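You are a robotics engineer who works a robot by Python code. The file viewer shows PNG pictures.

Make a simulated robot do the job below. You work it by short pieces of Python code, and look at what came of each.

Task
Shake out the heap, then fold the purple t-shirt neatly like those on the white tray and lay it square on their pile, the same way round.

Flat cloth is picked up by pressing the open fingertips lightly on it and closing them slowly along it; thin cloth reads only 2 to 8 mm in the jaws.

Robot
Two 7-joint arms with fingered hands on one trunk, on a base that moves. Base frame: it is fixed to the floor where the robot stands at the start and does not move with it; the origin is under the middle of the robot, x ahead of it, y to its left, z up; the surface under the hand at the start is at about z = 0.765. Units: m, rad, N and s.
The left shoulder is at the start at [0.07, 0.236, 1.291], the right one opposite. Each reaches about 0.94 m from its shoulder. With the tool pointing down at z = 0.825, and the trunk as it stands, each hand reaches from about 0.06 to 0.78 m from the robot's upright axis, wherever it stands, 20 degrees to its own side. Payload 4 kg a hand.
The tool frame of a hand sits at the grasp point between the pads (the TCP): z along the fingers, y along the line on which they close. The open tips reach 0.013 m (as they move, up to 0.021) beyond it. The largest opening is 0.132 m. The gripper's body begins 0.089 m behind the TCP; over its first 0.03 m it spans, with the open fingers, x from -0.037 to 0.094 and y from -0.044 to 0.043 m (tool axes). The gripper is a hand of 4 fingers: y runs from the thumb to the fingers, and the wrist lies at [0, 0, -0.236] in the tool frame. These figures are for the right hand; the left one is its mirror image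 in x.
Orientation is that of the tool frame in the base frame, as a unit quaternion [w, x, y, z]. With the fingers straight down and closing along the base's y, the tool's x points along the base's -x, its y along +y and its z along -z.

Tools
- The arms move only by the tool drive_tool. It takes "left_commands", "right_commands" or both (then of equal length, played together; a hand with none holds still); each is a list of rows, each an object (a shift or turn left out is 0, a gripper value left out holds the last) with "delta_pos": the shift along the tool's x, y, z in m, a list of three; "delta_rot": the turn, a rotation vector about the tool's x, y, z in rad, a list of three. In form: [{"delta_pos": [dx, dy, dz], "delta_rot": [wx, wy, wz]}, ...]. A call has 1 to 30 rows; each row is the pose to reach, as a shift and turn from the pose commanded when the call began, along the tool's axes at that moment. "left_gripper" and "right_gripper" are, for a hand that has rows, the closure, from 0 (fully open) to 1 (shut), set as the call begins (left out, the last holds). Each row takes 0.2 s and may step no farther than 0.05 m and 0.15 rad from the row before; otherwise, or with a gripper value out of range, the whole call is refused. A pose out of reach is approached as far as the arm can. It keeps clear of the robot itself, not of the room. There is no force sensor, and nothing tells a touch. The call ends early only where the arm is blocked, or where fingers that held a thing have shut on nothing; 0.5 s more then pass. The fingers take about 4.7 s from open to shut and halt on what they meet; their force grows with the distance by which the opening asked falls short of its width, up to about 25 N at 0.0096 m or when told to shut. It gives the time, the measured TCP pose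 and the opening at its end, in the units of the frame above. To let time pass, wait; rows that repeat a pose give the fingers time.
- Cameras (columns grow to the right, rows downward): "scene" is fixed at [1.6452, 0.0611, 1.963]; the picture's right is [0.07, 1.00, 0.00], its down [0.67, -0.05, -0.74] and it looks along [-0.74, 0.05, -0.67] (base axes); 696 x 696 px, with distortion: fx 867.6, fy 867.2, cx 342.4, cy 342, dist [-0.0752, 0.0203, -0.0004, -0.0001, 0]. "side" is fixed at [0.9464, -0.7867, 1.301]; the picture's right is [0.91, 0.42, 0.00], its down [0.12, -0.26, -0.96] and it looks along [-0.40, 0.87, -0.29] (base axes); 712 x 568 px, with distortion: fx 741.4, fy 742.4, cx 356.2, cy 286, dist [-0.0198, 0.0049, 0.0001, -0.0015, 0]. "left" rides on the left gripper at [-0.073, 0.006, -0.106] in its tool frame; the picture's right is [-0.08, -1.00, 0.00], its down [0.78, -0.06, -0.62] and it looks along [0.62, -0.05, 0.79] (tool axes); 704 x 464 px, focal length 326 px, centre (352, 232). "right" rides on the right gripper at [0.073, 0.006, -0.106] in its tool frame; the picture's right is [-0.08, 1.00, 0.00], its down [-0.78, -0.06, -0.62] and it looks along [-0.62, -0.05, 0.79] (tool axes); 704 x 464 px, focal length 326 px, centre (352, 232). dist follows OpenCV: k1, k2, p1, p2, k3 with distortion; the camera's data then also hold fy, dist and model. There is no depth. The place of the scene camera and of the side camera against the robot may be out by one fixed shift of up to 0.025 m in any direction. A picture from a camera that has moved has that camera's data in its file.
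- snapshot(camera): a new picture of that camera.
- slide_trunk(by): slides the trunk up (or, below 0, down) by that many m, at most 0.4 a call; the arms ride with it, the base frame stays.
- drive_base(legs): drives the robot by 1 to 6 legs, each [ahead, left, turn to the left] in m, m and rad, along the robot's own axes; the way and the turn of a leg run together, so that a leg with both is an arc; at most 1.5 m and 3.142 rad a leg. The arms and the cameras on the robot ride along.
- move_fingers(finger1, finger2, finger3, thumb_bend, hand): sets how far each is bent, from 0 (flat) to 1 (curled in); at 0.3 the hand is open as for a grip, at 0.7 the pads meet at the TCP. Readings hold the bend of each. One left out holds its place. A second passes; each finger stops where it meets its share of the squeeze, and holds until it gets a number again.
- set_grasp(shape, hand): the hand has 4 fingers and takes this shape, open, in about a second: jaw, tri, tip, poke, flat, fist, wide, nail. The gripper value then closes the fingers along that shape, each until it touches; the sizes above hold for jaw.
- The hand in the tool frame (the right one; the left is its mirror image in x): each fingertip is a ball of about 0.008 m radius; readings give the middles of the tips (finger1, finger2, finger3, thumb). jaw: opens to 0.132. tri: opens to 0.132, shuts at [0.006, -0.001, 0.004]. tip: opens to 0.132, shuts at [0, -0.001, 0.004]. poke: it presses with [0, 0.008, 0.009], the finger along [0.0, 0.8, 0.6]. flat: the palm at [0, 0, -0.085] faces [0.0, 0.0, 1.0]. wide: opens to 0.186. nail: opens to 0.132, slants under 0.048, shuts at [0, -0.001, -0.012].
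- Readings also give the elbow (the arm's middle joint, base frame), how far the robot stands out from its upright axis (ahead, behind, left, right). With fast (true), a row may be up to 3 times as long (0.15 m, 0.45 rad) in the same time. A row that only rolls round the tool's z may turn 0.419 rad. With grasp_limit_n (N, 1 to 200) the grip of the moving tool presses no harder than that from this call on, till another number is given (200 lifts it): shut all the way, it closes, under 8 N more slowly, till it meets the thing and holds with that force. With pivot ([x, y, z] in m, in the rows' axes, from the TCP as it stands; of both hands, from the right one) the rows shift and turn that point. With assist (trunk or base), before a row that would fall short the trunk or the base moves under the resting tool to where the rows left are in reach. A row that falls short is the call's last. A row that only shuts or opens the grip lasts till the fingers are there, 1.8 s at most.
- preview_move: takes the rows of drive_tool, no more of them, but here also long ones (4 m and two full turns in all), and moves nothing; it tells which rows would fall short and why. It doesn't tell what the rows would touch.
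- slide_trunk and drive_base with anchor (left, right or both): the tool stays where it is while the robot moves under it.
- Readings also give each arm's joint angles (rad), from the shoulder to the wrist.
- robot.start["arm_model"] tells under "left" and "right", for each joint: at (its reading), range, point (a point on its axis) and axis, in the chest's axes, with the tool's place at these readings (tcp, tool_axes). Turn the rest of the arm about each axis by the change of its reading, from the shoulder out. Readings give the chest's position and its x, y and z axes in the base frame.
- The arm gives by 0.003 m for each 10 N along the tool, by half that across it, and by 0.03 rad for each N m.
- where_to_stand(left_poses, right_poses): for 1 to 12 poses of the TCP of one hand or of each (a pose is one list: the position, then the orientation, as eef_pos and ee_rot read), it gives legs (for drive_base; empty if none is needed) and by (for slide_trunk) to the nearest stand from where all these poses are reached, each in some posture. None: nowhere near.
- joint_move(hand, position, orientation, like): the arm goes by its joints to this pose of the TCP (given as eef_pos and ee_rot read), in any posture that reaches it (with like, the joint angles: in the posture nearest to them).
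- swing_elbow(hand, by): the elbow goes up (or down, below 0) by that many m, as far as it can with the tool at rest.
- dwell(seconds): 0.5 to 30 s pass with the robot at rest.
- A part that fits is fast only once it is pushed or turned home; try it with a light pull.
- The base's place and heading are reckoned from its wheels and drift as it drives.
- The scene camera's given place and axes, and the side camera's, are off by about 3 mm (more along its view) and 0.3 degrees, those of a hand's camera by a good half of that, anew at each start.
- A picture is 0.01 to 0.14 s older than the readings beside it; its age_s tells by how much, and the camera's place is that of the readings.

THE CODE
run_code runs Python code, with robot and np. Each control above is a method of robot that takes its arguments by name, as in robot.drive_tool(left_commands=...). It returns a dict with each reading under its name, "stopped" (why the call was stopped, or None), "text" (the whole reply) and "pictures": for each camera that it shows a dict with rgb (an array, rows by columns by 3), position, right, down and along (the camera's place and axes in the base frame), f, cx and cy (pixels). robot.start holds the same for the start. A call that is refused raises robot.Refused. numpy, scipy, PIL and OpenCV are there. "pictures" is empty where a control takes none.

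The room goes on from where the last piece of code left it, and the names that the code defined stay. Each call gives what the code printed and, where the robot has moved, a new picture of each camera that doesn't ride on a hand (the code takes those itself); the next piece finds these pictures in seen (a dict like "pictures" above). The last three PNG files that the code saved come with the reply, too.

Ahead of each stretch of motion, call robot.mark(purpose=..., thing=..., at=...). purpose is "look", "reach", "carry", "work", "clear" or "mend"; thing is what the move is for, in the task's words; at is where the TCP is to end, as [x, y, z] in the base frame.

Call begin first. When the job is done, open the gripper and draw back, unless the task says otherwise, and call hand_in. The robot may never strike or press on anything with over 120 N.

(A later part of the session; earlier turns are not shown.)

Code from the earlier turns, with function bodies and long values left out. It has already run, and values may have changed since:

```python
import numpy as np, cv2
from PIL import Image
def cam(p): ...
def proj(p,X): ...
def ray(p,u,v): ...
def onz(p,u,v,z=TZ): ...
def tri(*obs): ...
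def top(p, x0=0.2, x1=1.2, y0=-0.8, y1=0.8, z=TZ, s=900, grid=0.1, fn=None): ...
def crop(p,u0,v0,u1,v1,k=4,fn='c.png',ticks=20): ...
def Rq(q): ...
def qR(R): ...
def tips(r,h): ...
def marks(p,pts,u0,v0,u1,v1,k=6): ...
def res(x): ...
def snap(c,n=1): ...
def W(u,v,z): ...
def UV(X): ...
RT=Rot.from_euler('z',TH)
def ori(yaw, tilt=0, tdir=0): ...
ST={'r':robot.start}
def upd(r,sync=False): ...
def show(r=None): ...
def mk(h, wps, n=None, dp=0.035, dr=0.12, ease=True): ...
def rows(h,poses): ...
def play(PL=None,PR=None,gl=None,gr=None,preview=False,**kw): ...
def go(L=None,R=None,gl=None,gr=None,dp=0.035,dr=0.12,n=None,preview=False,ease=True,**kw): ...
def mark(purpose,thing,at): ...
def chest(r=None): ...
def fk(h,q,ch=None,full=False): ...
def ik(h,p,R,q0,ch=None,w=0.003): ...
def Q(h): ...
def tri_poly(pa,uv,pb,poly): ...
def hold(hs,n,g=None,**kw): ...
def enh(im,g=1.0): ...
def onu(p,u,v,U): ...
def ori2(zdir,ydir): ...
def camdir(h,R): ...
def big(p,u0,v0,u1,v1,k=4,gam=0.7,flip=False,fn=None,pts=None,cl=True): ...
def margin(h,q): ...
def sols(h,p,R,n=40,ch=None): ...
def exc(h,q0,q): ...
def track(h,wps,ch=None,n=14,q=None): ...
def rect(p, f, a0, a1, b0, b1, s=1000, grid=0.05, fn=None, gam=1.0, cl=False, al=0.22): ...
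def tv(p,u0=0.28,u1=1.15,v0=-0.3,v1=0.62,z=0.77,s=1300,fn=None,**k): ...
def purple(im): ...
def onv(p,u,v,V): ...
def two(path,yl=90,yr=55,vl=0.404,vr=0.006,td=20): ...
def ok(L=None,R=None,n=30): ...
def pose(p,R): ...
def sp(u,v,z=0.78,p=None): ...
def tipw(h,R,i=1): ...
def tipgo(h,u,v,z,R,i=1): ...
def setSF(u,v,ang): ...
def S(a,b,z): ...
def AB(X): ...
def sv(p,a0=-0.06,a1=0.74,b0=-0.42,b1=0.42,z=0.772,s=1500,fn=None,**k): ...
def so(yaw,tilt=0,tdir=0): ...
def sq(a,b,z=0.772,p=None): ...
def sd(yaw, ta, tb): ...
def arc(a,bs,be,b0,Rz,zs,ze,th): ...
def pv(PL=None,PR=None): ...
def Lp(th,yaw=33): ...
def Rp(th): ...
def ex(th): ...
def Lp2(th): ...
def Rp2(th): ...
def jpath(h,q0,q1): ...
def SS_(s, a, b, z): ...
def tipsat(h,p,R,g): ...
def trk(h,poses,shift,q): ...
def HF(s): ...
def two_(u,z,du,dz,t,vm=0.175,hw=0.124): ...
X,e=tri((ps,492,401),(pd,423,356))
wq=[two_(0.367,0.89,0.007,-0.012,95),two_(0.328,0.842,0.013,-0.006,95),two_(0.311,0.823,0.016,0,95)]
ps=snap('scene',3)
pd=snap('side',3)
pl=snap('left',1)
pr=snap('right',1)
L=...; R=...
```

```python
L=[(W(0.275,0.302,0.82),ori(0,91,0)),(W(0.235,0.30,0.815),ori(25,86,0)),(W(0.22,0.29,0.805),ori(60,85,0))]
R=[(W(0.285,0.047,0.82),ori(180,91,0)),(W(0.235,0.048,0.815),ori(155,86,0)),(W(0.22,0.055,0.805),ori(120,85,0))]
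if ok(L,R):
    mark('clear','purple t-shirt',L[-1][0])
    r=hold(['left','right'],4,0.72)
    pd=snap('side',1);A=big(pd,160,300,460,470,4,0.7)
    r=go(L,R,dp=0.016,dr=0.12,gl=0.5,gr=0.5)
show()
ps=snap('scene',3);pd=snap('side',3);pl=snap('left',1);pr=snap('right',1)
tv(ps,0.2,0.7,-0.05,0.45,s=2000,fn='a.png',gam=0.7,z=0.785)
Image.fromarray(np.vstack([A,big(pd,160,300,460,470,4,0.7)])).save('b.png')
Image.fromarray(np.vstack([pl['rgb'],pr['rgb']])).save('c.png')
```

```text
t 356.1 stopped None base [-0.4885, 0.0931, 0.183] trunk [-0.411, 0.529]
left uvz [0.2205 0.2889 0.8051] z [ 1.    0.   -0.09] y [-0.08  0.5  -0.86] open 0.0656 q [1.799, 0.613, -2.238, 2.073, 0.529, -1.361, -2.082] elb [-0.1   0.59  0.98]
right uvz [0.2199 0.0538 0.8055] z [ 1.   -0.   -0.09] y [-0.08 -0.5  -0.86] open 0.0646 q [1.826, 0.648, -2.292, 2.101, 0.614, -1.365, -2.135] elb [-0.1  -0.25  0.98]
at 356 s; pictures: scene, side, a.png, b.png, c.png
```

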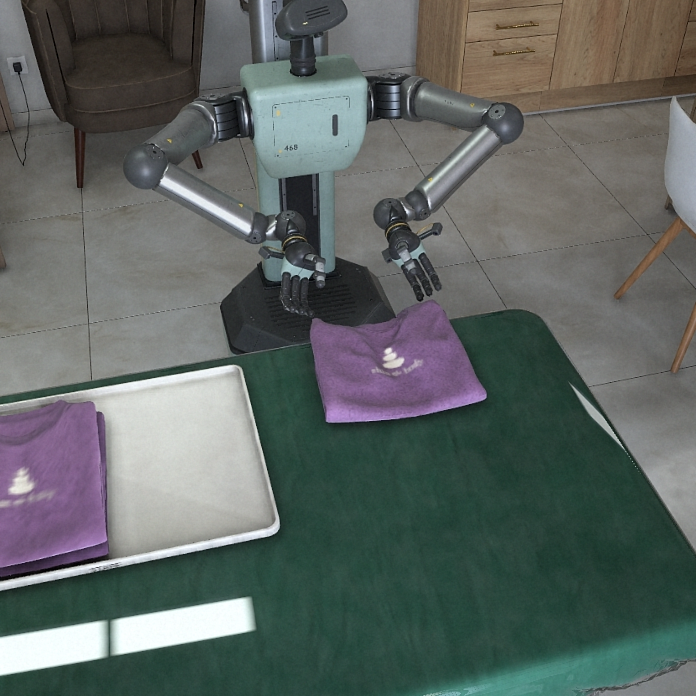

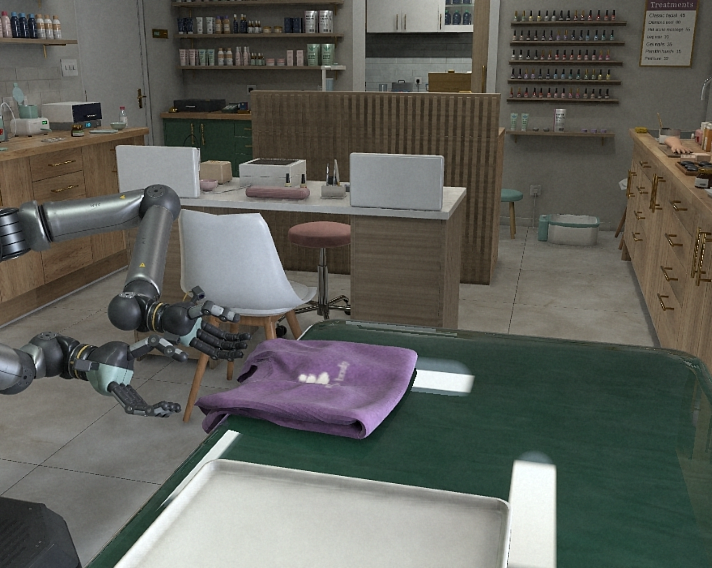

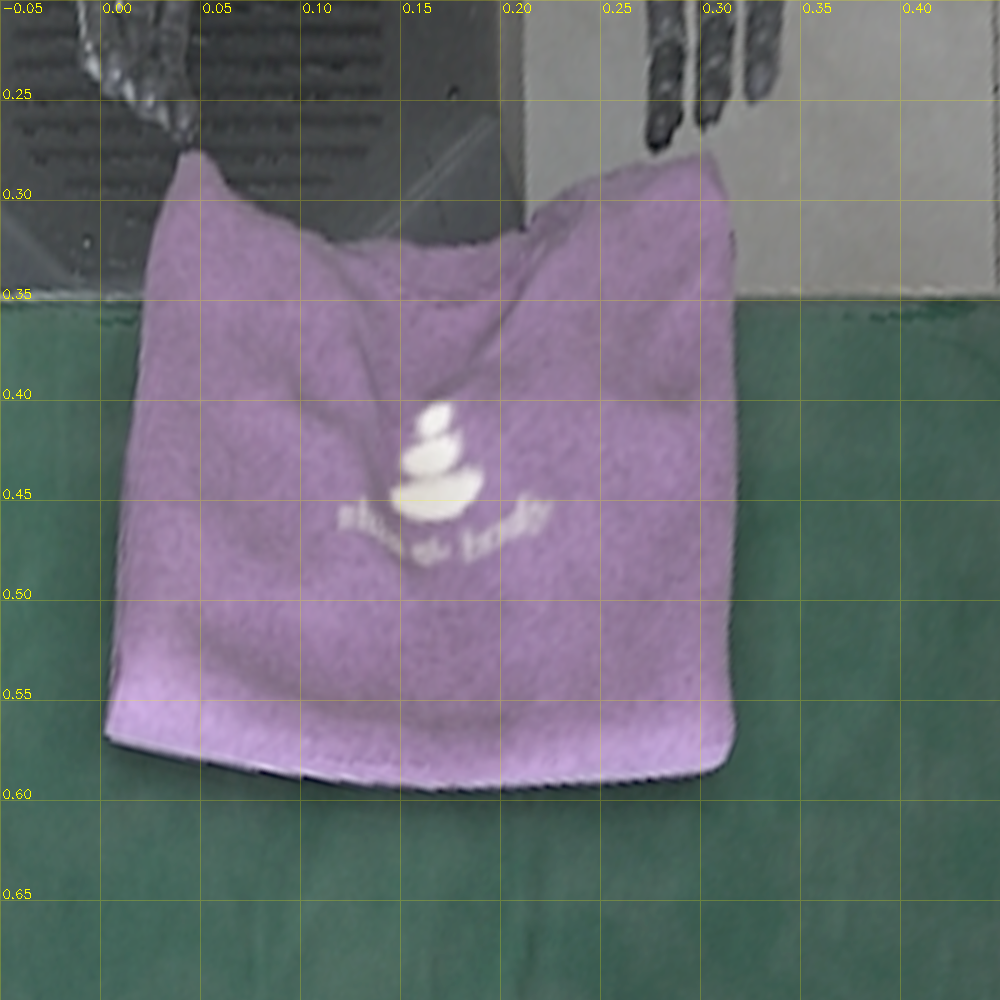

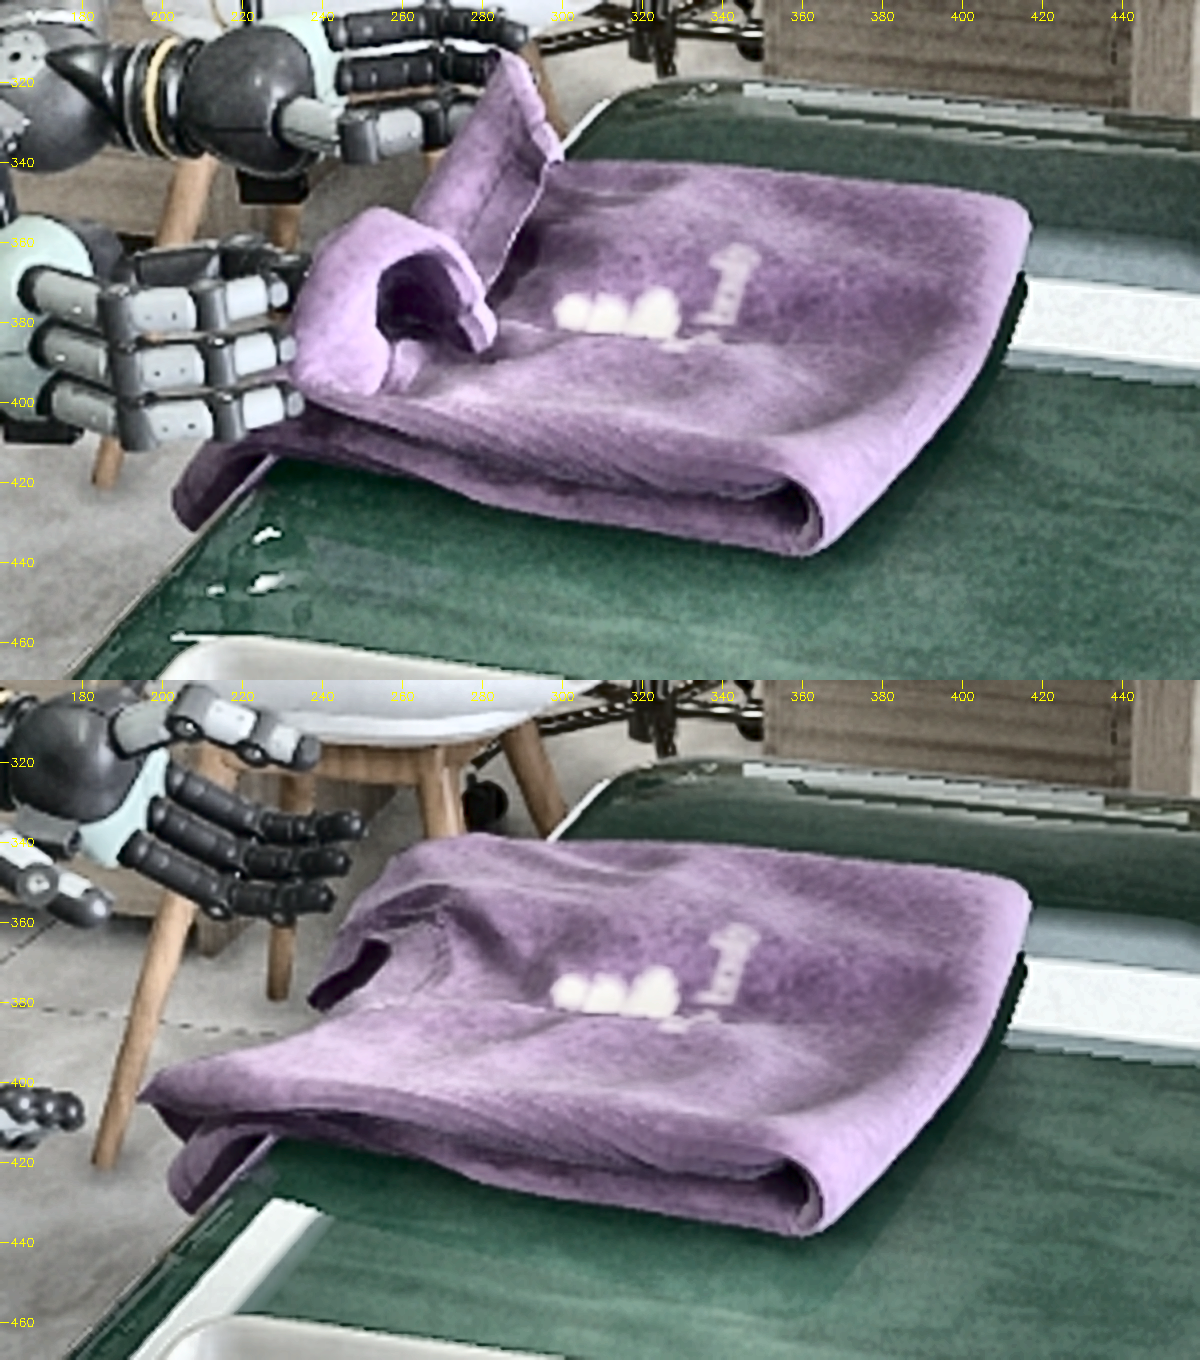

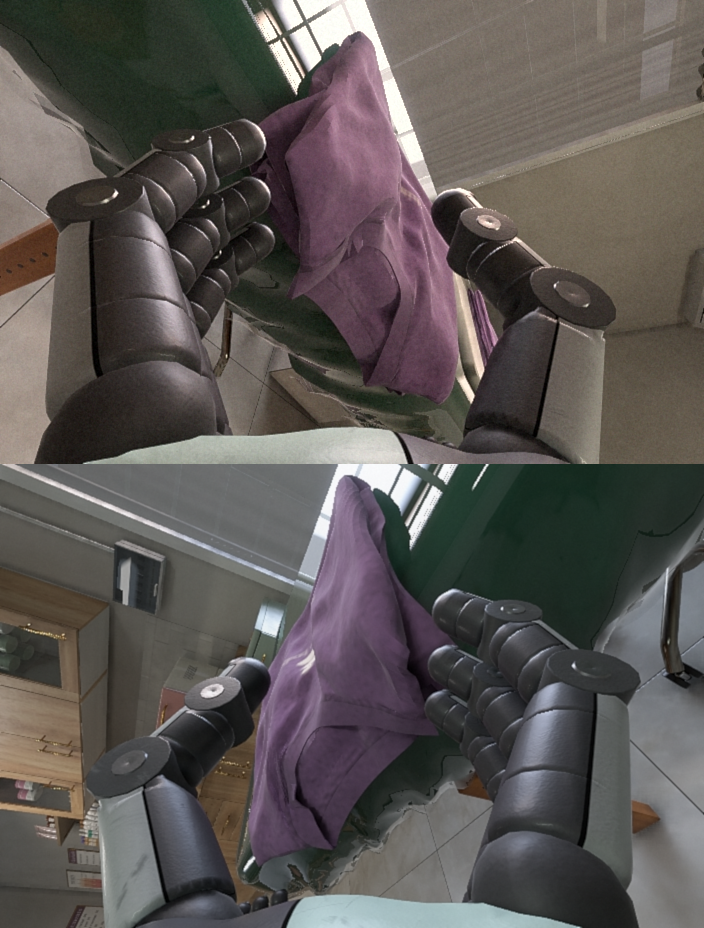

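```python
pl=snap('left',4);pr=snap('right',4);pd=snap('side',6)
big(pl,230,70,480,420,3,0.55,fn='a.png');big(pr,230,70,480,420,3,0.55,fn='b.png')
big(pd,170,330,300,450,8,0.7,fn='c.png')
X,e=tri((ps,313,319),(pd,195,405));print(UV(X),e)
```

```text
[0.2649 0.0455 0.7729] [0.0003, 0.0003]
at 356 s; pictures: a.png, b.png, c.png
```

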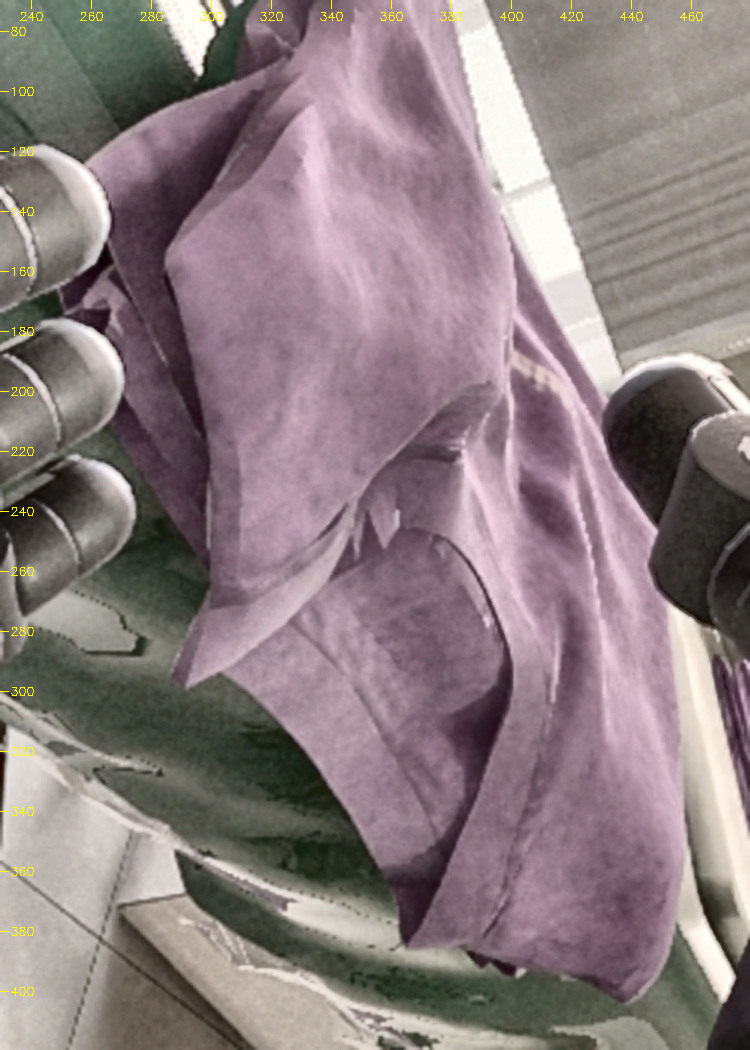

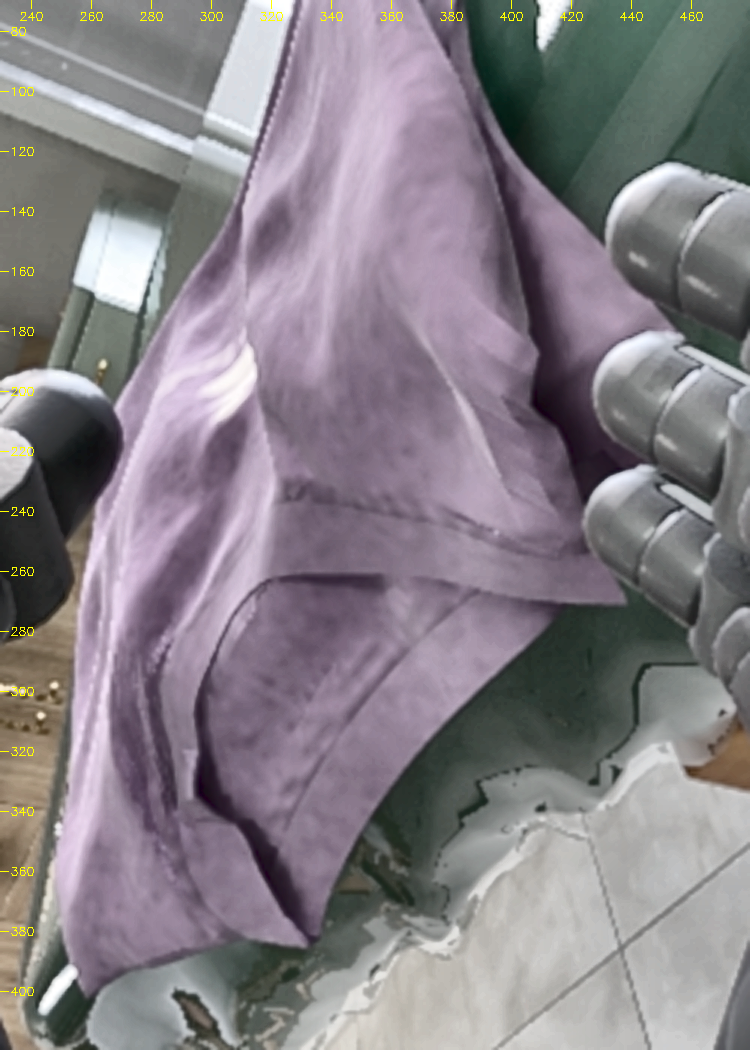

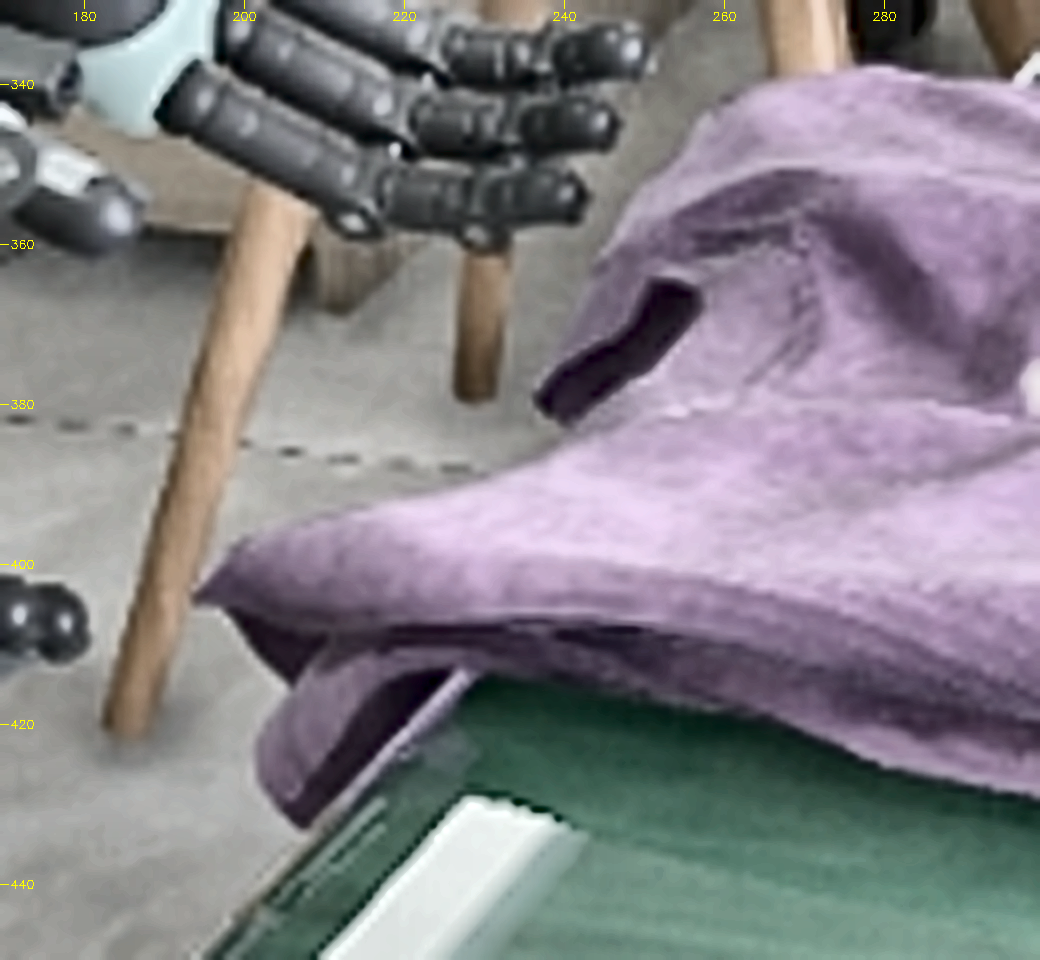

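```python
for nm,o in dict(Rcollar=((pl,367,385),(pr,438,271)),Lcollar=((pl,292,299),(pr,332,385)),Rsh=((pl,440,403),(pd,194,404),(ps,313,319)),Lsh=((pl,285,157),(pr,260,401))).items():
    X,e=tri(*o);print(nm,UV(X),e)
for v in (0.02,0.035):
    print('Rhem',v,[UV(onv(pd,a,b,v)).round(3) for a,b in ((202,424),(207,433),(210,410),(228,413),(220,411))])
print('Lhem',[UV(onv(pl,a,b,0.315)).round(3) for a,b in ((250,170),(258,125),(280,107),(320,92))])
def tang(p,u,v):
    c,w=ray(p,u,v);c=UV(c);w=RT.inv().apply(w);return (c[0].round(3),c[2].round(3)),np.degrees(np.arctan2(w[2],w[0])).round(1),[round(c[0]+w[0]/w[2]*(z-c[2]),3) for z in (0.766,0.74,0.70)]
print('side',tang(pd,200,442));print('scene',tang(ps,250,352))
print('left bottom',tang(pl,232,305),tang(pl,290,352));print('right bottom',tang(pr,420,342),tang(pr,380,380))
Image.fromarray(np.vstack([enh(pl['rgb']),enh(pr['rgb'])])).resize((1056,1392)).save('a.png')
```

```text
Rcollar [0.2507 0.0939 0.7234] [0.0001, 0.0001]
Lcollar [0.2398 0.2321 0.7357] [0.0003, 0.0003]
Rsh [0.2577 0.0456 0.772 ] [0.0078, 0.0047, 0.0045]
Lsh [0.2545 0.3092 0.7766] [0.0004, 0.0004]
Rhem 0.02 [array([0.288, 0.02 , 0.755]), array([0.296, 0.02 , 0.74 ]), array([0.304, 0.02 , 0.782]), array([0.334, 0.02 , 0.78 ]), array([0.321, 0.02 , 0.782])]
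Rhem 0.035 [array([0.28 , 0.035, 0.747]), array([0.288, 0.035, 0.732]), array([0.296, 0.035, 0.773]), array([0.327, 0.035, 0.772]), array([0.313, 0.035, 0.774])]
Lhem [array([0.24 , 0.315, 0.766]), array([0.314, 0.315, 0.743]), array([0.334, 0.315, 0.754]), array([0.32 , 0.315, 0.788])]
side ((np.float64(0.796), np.float64(1.305)), np.float64(-131.4), [np.float64(0.321), np.float64(0.298), np.float64(0.263)])
scene ((np.float64(1.626), np.float64(1.968)), np.float64(-137.2), [np.float64(0.327), np.float64(0.299), np.float64(0.256)])
left bottom ((np.float64(0.117), np.float64(0.847)), np.float64(-51.1), [np.float64(0.182), np.float64(0.203), np.float64(0.236)]) ((np.float64(0.117), np.float64(0.847)), np.float64(-50.1), [np.float64(0.185), np.float64(0.206), np.float64(0.24)])
right bottom ((np.float64(0.117), np.float64(0.846)), np.float64(-49.6), [np.float64(0.185), np.float64(0.207), np.float64(0.241)]) ((np.float64(0.117), np.float64(0.846)), np.float64(-49.6), [np.float64(0.185), np.float64(0.207), np.float64(0.241)])
at 356 s; pictures: a.png
```

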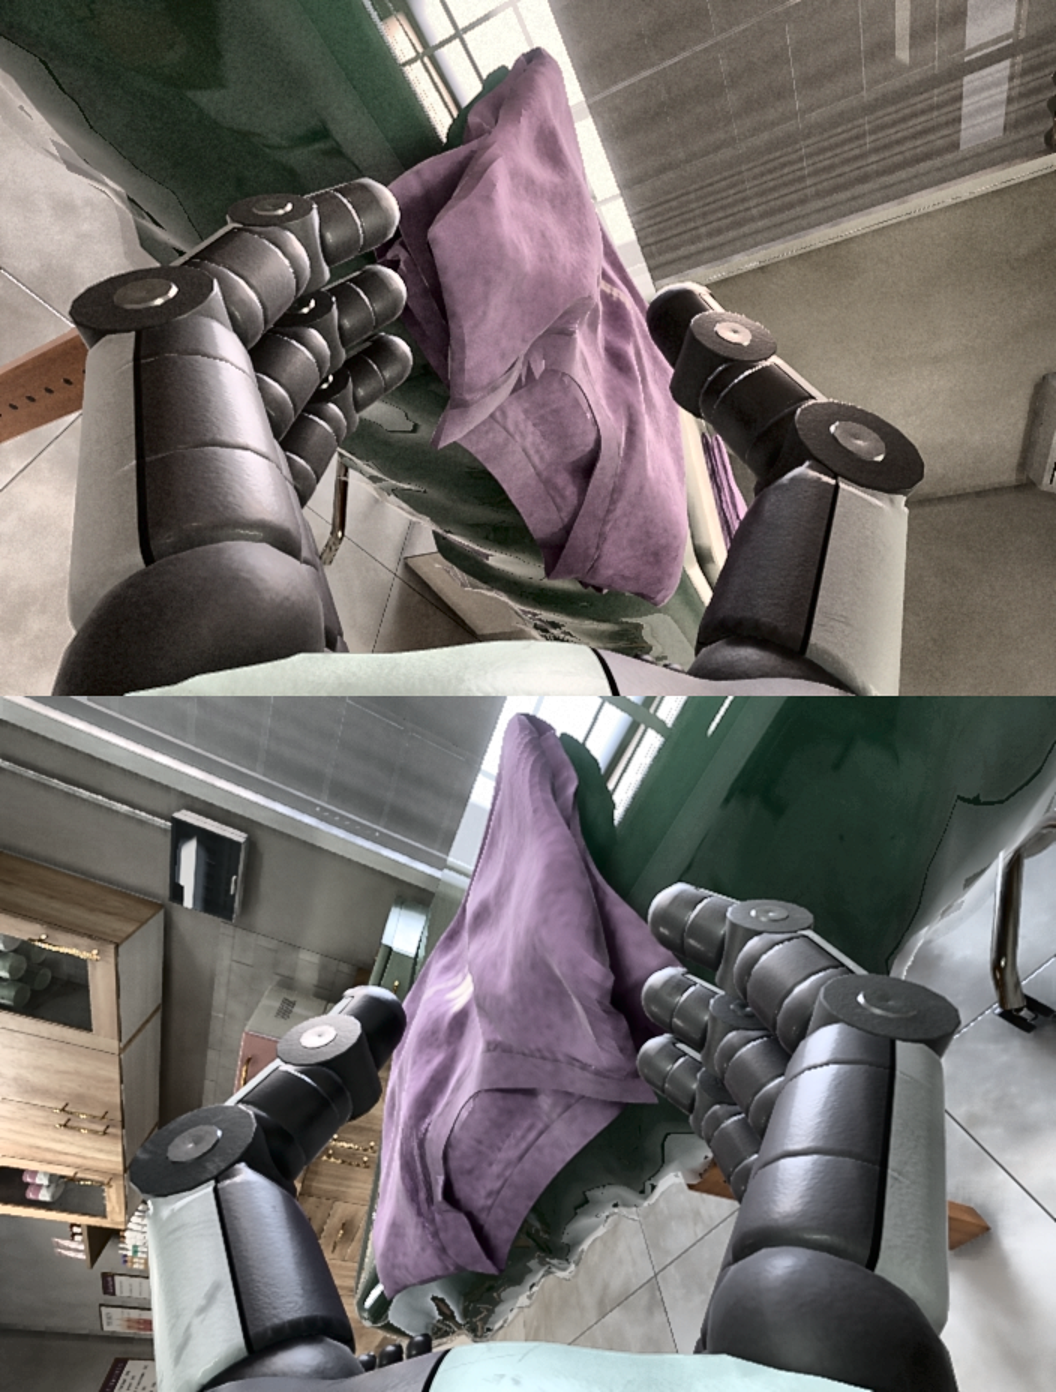

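```python
RH=ori(90,90,0)
L=[(W(0.218,0.29,0.775),RH),(W(0.222,0.29,0.757),RH),(W(0.272,0.29,0.755),RH)]
R=[(W(0.218,0.058,0.775),RH),(W(0.222,0.058,0.757),RH),(W(0.272,0.058,0.755),RH)]
if ok(L,R):
    mark('reach','purple t-shirt',W(0.295,0.29,0.778))
    r=go(L[:2],R[:2],gl=0.12,gr=0.12,n=9)
    print(r['left_opening'],r['right_opening'])
    if ok(L[2:],R[2:]): r=go(L[2:],R[2:],dp=0.012)
show()
for h in ['left','right']:print([UV(t) for t in tips(ST['r'],h)])
pl=snap('left',3);pr=snap('right',3);pd=snap('side',4)
Image.fromarray(np.vstack([enh(pl['rgb']),enh(pr['rgb'])])).resize((1056,1392)).save('a.png')
big(pd,150,330,300,480,7,0.7,fn='c.png',pts=list(tips(ST['r'],'right')));
```

```text
0.1163 0.1156
right hand would fall short: row 26, 28, 29, 30 (row 26: joint 3 at its end (1 is at the shoulder); short by 0.003 m and 0.0 rad; another posture of the arm reaches the l
t 362.4 stopped None base [-0.4885, 0.0931, 0.183] trunk [-0.411, 0.529]
left uvz [0.2219 0.2899 0.7576] z [1. 0. 0.] y [ 0.  0. -1.] open 0.1163 q [1.941, 0.265, -2.402, 1.972, -0.778, -1.501, -0.003] elb [-0.07  0.49  1.03]
right uvz [0.2224 0.057  0.7574] z [ 1. -0.  0.] y [ 0.   -0.01 -1.  ] open 0.1156 q [1.885, 0.309, -2.323, 1.969, -1.061, -1.532, 0.195] elb [-0.06 -0.14  1.02]
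[array([0.2274, 0.3127, 0.6905]), array([0.2286, 0.2905, 0.6924]), array([0.2287, 0.2675, 0.6929]), array([0.2251, 0.2893, 0.8262])]
[array([0.2273, 0.0334, 0.6918]), array([0.2291, 0.0569, 0.6929]), array([0.2275, 0.0793, 0.6911]), array([0.226 , 0.0564, 0.8248])]
at 362 s; pictures: scene, side, a.png, c.png
```

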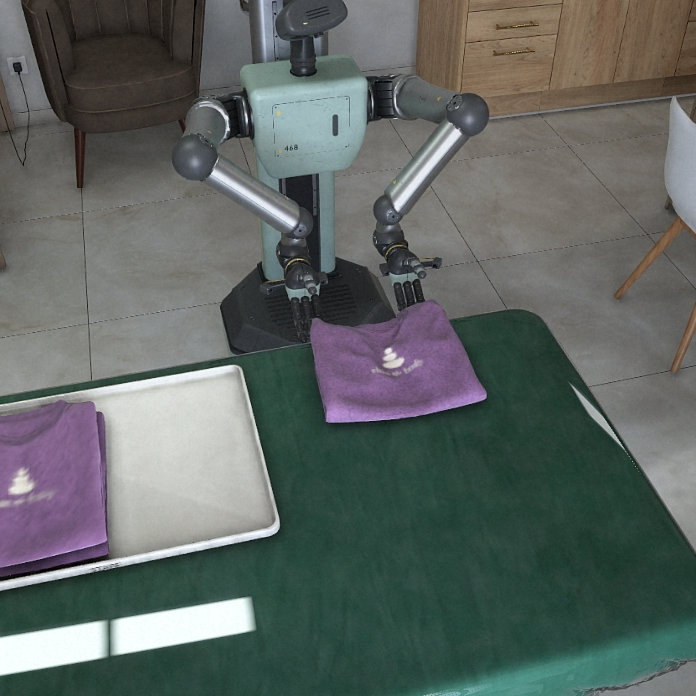

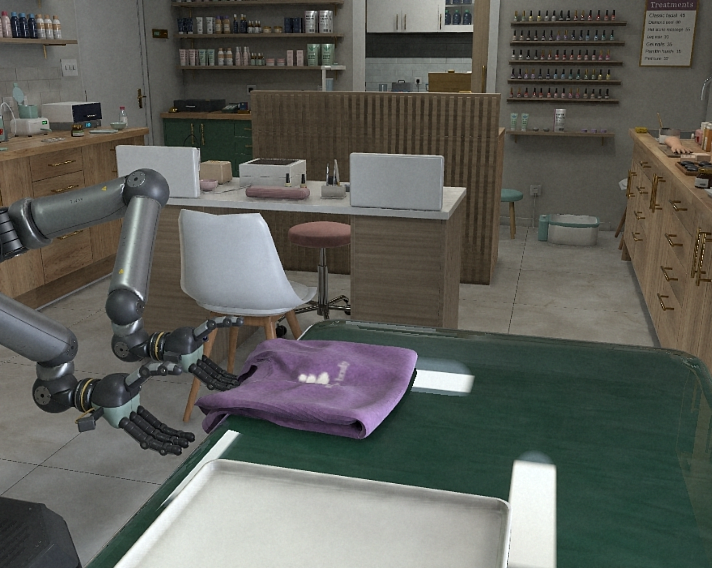

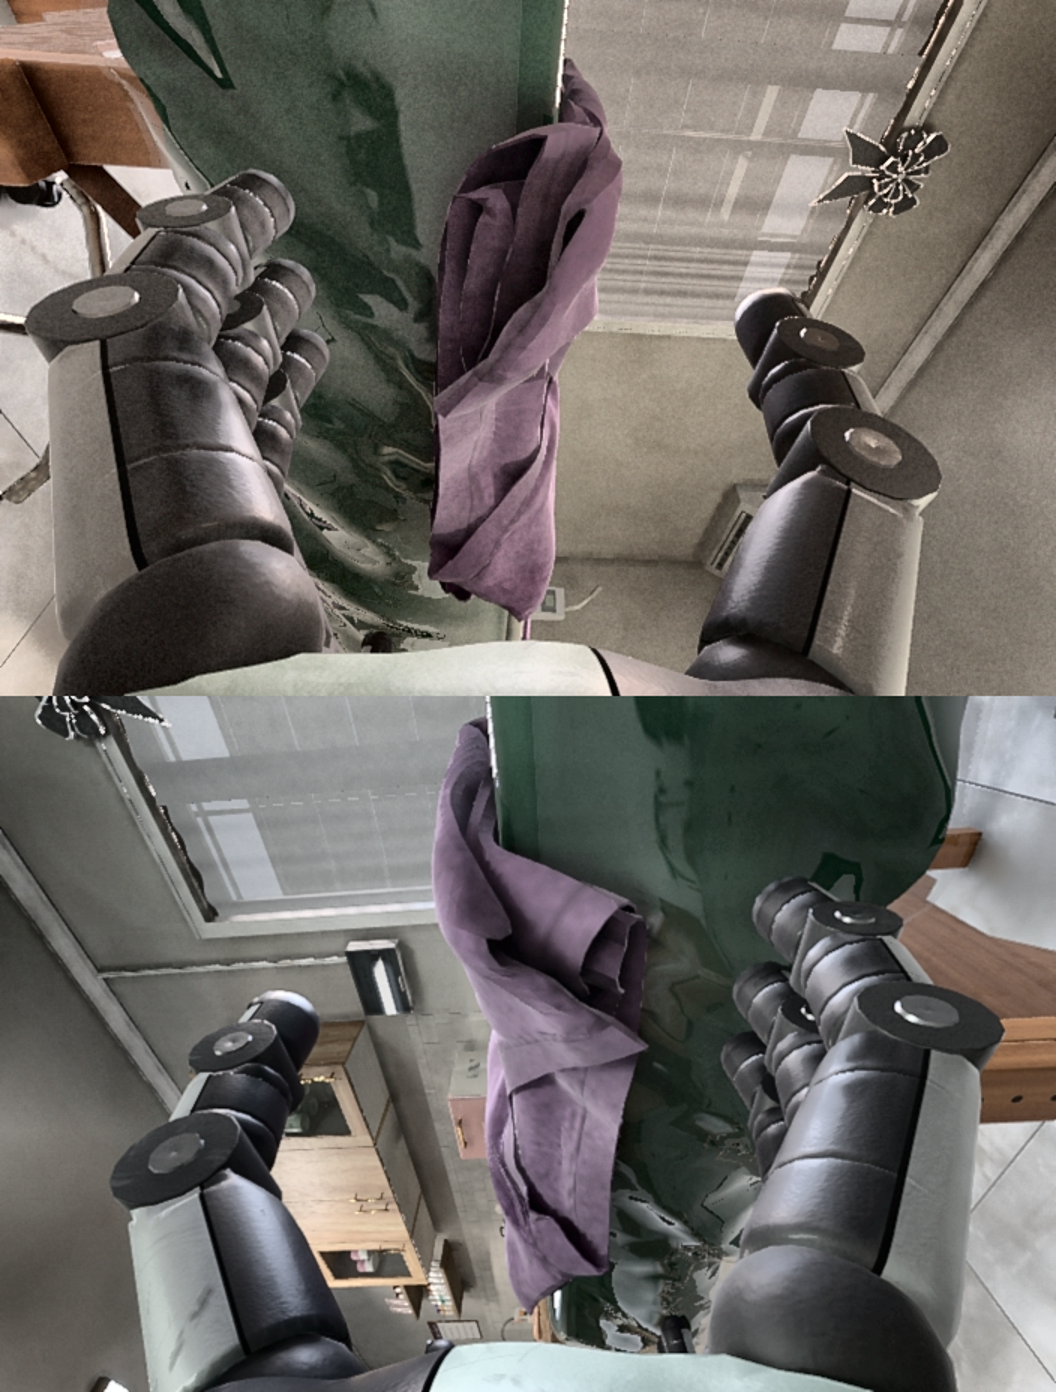

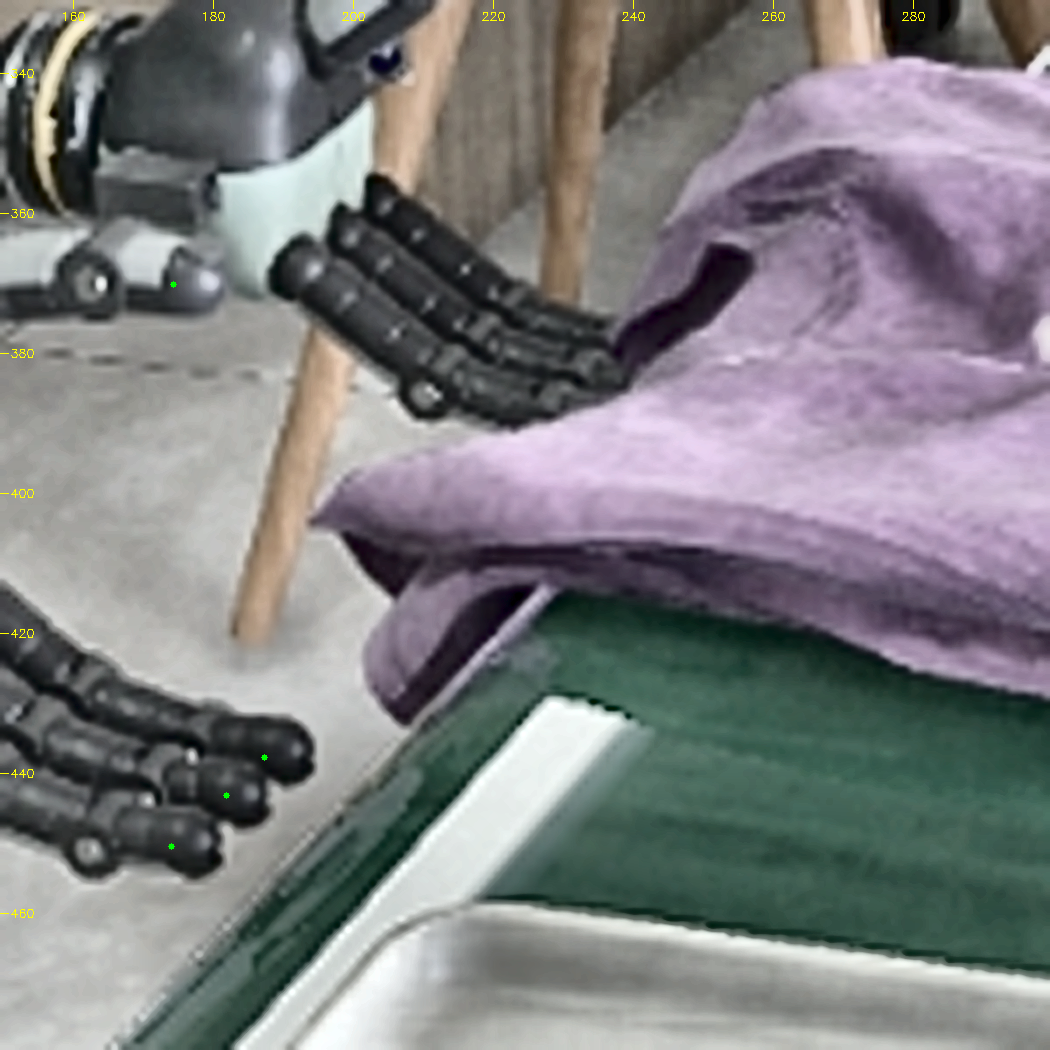

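```python
big(pl,270,60,430,420,4,0.5,fn='a.png');big(pr,280,60,450,420,4,0.5,fn='b.png')
def selfm(h,p,R,ch=None,n=40):
    out=[]
    for k_ in range(n):
        q0=np.array([np.random.uniform(0,2.2),np.random.uniform(0,1),np.random.uniform(-2.4,-0.3),1.8,np.random.uniform(-1,1),-0.8,np.random.uniform(-2.8,0.5)])
        q,e,er=ik(h,p,R,q0,ch)
        if e<0.001 and er<0.01: out.append(np.r_[q,UV(fk(h,q,ch,True)[2][3])])
    a=np.array(out);return a[np.argsort(-a[:,-1])]
print(selfm('right',W(0.222,0.058,0.757),RH)[::2].round(2))
print(selfm('right',W(0.295,0.058,0.76),RH)[::2].round(2))
```

```text
[[ 1.98  0.31 -2.51  2.01 -0.39 -1.5  -0.3  -0.07 -0.14  1.04]
 [ 1.98  0.31 -2.51  2.01 -0.39 -1.5  -0.31 -0.07 -0.14  1.04]
 [ 1.98  0.31 -2.5   2.   -0.44 -1.5  -0.26 -0.07 -0.14  1.04]
 [ 1.96  0.3  -2.45  1.99 -0.61 -1.5  -0.13 -0.07 -0.14  1.04]
 [ 1.95  0.3  -2.43  1.99 -0.72 -1.5  -0.05 -0.07 -0.14  1.03]
 [ 1.93  0.29 -2.39  1.97 -0.87 -1.5   0.08 -0.06 -0.14  1.03]
 [ 1.92  0.29 -2.38  1.97 -0.94 -1.5   0.13 -0.06 -0.13  1.03]
 [ 1.89  0.27 -2.34  1.95 -1.13 -1.51  0.29 -0.06 -0.13  1.02]
 [ 1.11  0.61 -1.76  1.92  1.33 -0.99 -2.67 -0.12 -0.23  0.79]
 [ 0.96  0.61 -1.58  1.93  1.26 -0.92 -2.74 -0.14 -0.23  0.76]
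 [ 0.9   0.6  -1.49  1.93  1.22 -0.89 -2.77 -0.15 -0.23  0.74]
 [ 0.83  0.59 -1.41  1.94  1.18 -0.86 -2.8  -0.16 -0.23  0.73]
 [ 0.81  0.59 -1.38  1.94  1.17 -0.86 -2.81 -0.16 -0.23  0.72]
 [ 0.76  0.57 -1.31  1.95  1.14 -0.83 -2.84 -0.17 -0.22  0.71]
 [ 0.68  0.55 -1.21  1.95  1.08 -0.8  -2.89 -0.18 -0.21  0.69]
 [ 0.59  0.5  -1.09  1.96  1.02 -0.76 -2.94 -0.2  -0.2   0.68]
 [ 0.59  0.5  -1.09  1.96  1.02 -0.76 -2.94 -0.2  -0.2   0.67]
 [ 0.59  0.5  -1.09  1.96  1.02 -0.76 -2.94 -0.2  -0.2   0.67]]
[[ 1.85  0.4  -2.51  1.76  0.44 -1.28 -1.15 -0.07 -0.17  1.  ]
 [ 1.85  0.4  -2.51  1.76  0.45 -1.28 -1.16 -0.07 -0.17  1.  ]
 [ 1.85  0.4  -2.51  1.76  0.46 -1.28 -1.17 -0.07 -0.17  1.  ]
 [ 1.84  0.4  -2.51  1.76  0.47 -1.28 -1.17 -0.07 -0.17  1.  ]
 [ 1.84  0.4  -2.51  1.76  0.47 -1.28 -1.17 -0.07 -0.17  1.  ]
 [ 1.84  0.4  -2.51  1.76  0.47 -1.28 -1.18 -0.07 -0.17  0.99]
 [ 1.84  0.4  -2.51  1.76  0.47 -1.28 -1.18 -0.07 -0.17  0.99]
 [ 1.84  0.4  -2.51  1.76  0.48 -1.28 -1.18 -0.07 -0.18  0.99]
 [ 1.84  0.4  -2.51  1.76  0.48 -1.28 -1.19 -0.07 -0.18  0.99]
 [ 1.71  0.48 -2.37  1.74  0.72 -1.22 -1.55 -0.07 -0.2   0.95]
 [ 1.5   0.56 -2.13  1.72  0.88 -1.13 -1.9  -0.08 -0.22  0.89]
 [ 1.29  0.6  -1.86  1.71  0.92 -1.03 -2.15 -0.1  -0.23  0.84]
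 [ 1.05  0.59 -1.53  1.71  0.9  -0.91 -2.38 -0.12 -0.23  0.78]
 [ 0.92  0.56 -1.36  1.72  0.87 -0.85 -2.5  -0.14 -0.22  0.75]
 [ 0.89  0.55 -1.31  1.72  0.86 -0.83 -2.53 -0.14 -0.21  0.74]
 [ 0.85  0.54 -1.26  1.72  0.84 -0.82 -2.56 -0.15 -0.21  0.73]
 [ 0.74  0.49 -1.1   1.73  0.8  -0.76 -2.67 -0.16 -0.2   0.7 ]
 [ 0.7   0.46 -1.04  1.73  0.78 -0.74 -2.71 -0.17 -0.19  0.69]
 [ 0.63  0.42 -0.94  1.73  0.74 -0.7  -2.78 -0.18 -0.18  0.68]
 [ 0.5   0.29 -0.72  1.74  0.64 -0.62 -2.94 -0.21 -0.14  0.65]]
at 362 s; pictures: a.png, b.png
```

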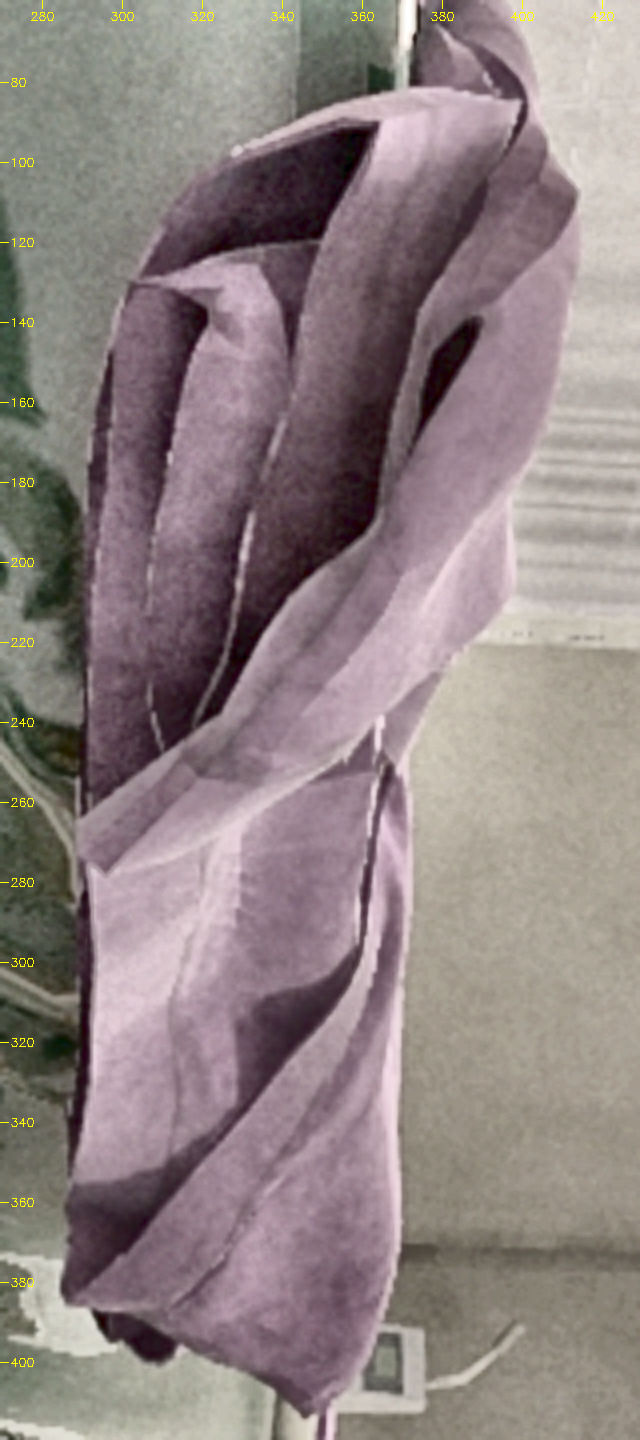

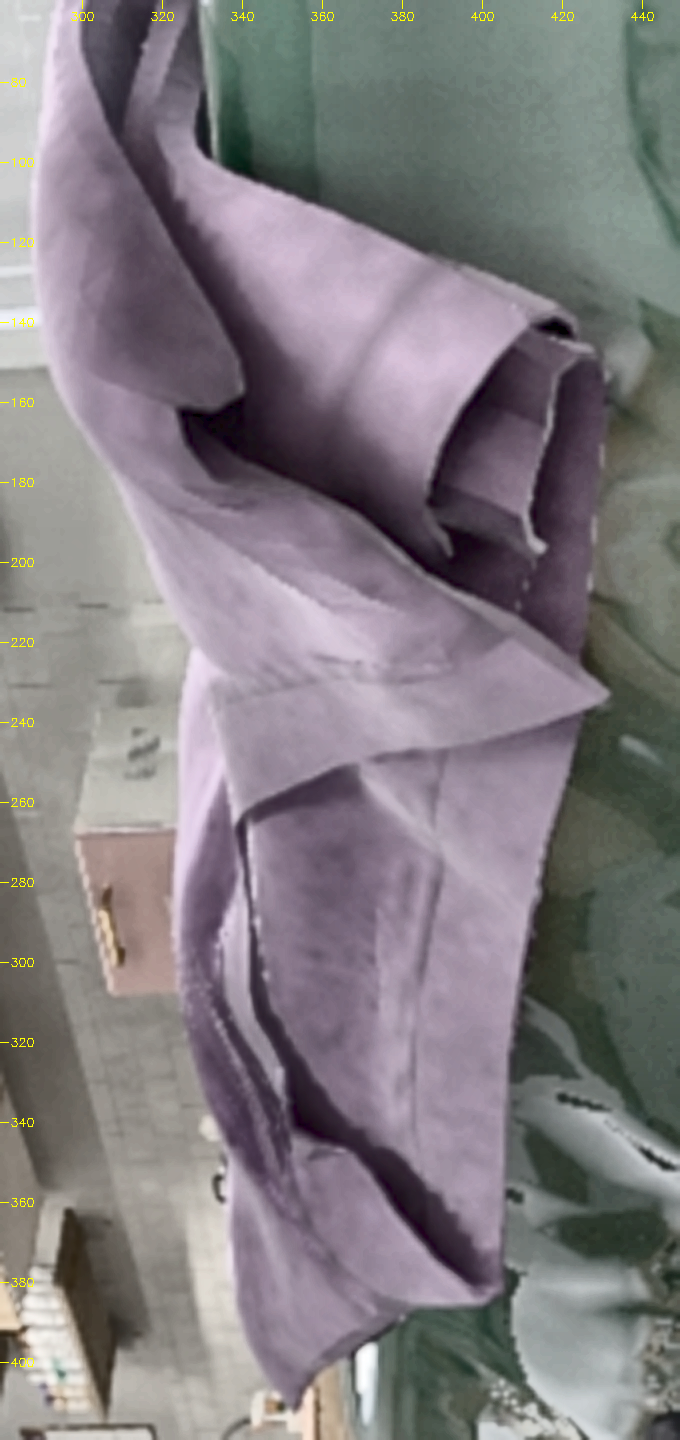

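```python
for nm,o in dict(Rhem_low=((pr,423,141),(pd,207,433)),Rhem_top=((pr,392,165),(pd,202,424)),Rhem_l=((pl,308,399),(pr,412,139)),Rsh=((pr,340,158),(pd,194,404)),Rsh2=((pr,340,158),(pl,348,413)),Rc=((pr,432,233),(pl,287,384)),Lc=((pr,404,383),(pl,290,270))).items():
    X,e=tri(*o);print(nm,UV(X),e)
for nm,p,pts_ in (('R low',pr,[(430,150),(428,190),(425,225),(410,300)]),('L low',pl,[(328,97),(303,130),(293,170),(290,240),(290,330)]),('R top edge',pr,[(331,60),(333,95),(358,80)]),('L top edge',pl,[(369,65),(344,65)])):
    for U_ in (0.28,0.295,0.31): print(nm,U_,[UV(onu(p,a,b,U_)).round(3)[1:] for a,b in pts_])
print(UV(pl['position']),UV(pr['position']))
```

```text
Rhem_low [0.2787 0.0528 0.7205] [0.0005, 0.0005]
Rhem_top [0.268  0.0586 0.7353] [0.002, 0.002]
Rhem_l [0.2624 0.0441 0.7312] [0.0029, 0.0029]
Rsh [0.2596 0.052  0.7665] [0.0042, 0.0042]
Rsh2 [0.2507 0.0462 0.7671] [0.0052, 0.0052]
Rc [0.2521 0.0927 0.7177] [0.0004, 0.0004]
Lc [0.2438 0.2351 0.7289] [0.0008, 0.0008]
R low 0.28 [array([0.058, 0.716]), array([0.083, 0.715]), array([0.108, 0.715]), array([0.18 , 0.722])]
R low 0.295 [array([0.065, 0.712]), array([0.092, 0.712]), array([0.12 , 0.712]), array([0.198, 0.72 ])]
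R low 0.31 [array([0.072, 0.709]), array([0.101, 0.708]), array([0.131, 0.709]), array([0.216, 0.717])]
L low 0.28 [array([0.317, 0.745]), array([0.3  , 0.732]), array([0.277, 0.726]), array([0.226, 0.722]), array([0.128, 0.718])]
L low 0.295 [array([0.313, 0.744]), array([0.294, 0.731]), array([0.269, 0.724]), array([0.214, 0.72 ]), array([0.107, 0.715])]
L low 0.31 [array([0.309, 0.743]), array([0.289, 0.729]), array([0.261, 0.722]), array([0.201, 0.717]), array([0.085, 0.712])]
R top edge 0.28 [array([0.012, 0.764]), array([0.027, 0.764]), array([0.021, 0.752])]
R top edge 0.295 [array([0.014, 0.765]), array([0.031, 0.766]), array([0.024, 0.752])]
R top edge 0.31 [array([0.017, 0.766]), array([0.035, 0.767]), array([0.028, 0.752])]
L top edge 0.28 [array([0.333, 0.763]), array([0.332, 0.752])]
L top edge 0.295 [array([0.33 , 0.764]), array([0.329, 0.752])]
L top edge 0.31 [array([0.327, 0.765]), array([0.326, 0.752])]
[0.1156 0.3635 0.7524] [ 0.1155 -0.0169  0.7512]
at 362 s; pictures: none, as the robot has not moved
```

```python
for t in (90,86,82):
    Rt=ori(90,t,0)
    def at(v,ut,zt,o=0.066): return (W(ut,v,zt)-Rt.apply([0,o,0.005]),Rt)
    L=[at(0.287,0.26,0.693),at(0.287,0.298,0.693),at(0.287,0.298,0.765,0.01)]
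    R=[at(0.063,0.26,0.69),at(0.063,0.298,0.69),at(0.063,0.298,0.765,0.01)]
    print(t,ok(L,R))
```

```text
right hand would fall short: row 17 (row 17: joint 3 at its end (1 is at the shoulder); short by 0.005 m and 0.0 rad; another posture of the arm reaches the last pose; wi
90 False
86 True
82 True
at 362 s; pictures: scene, side
```

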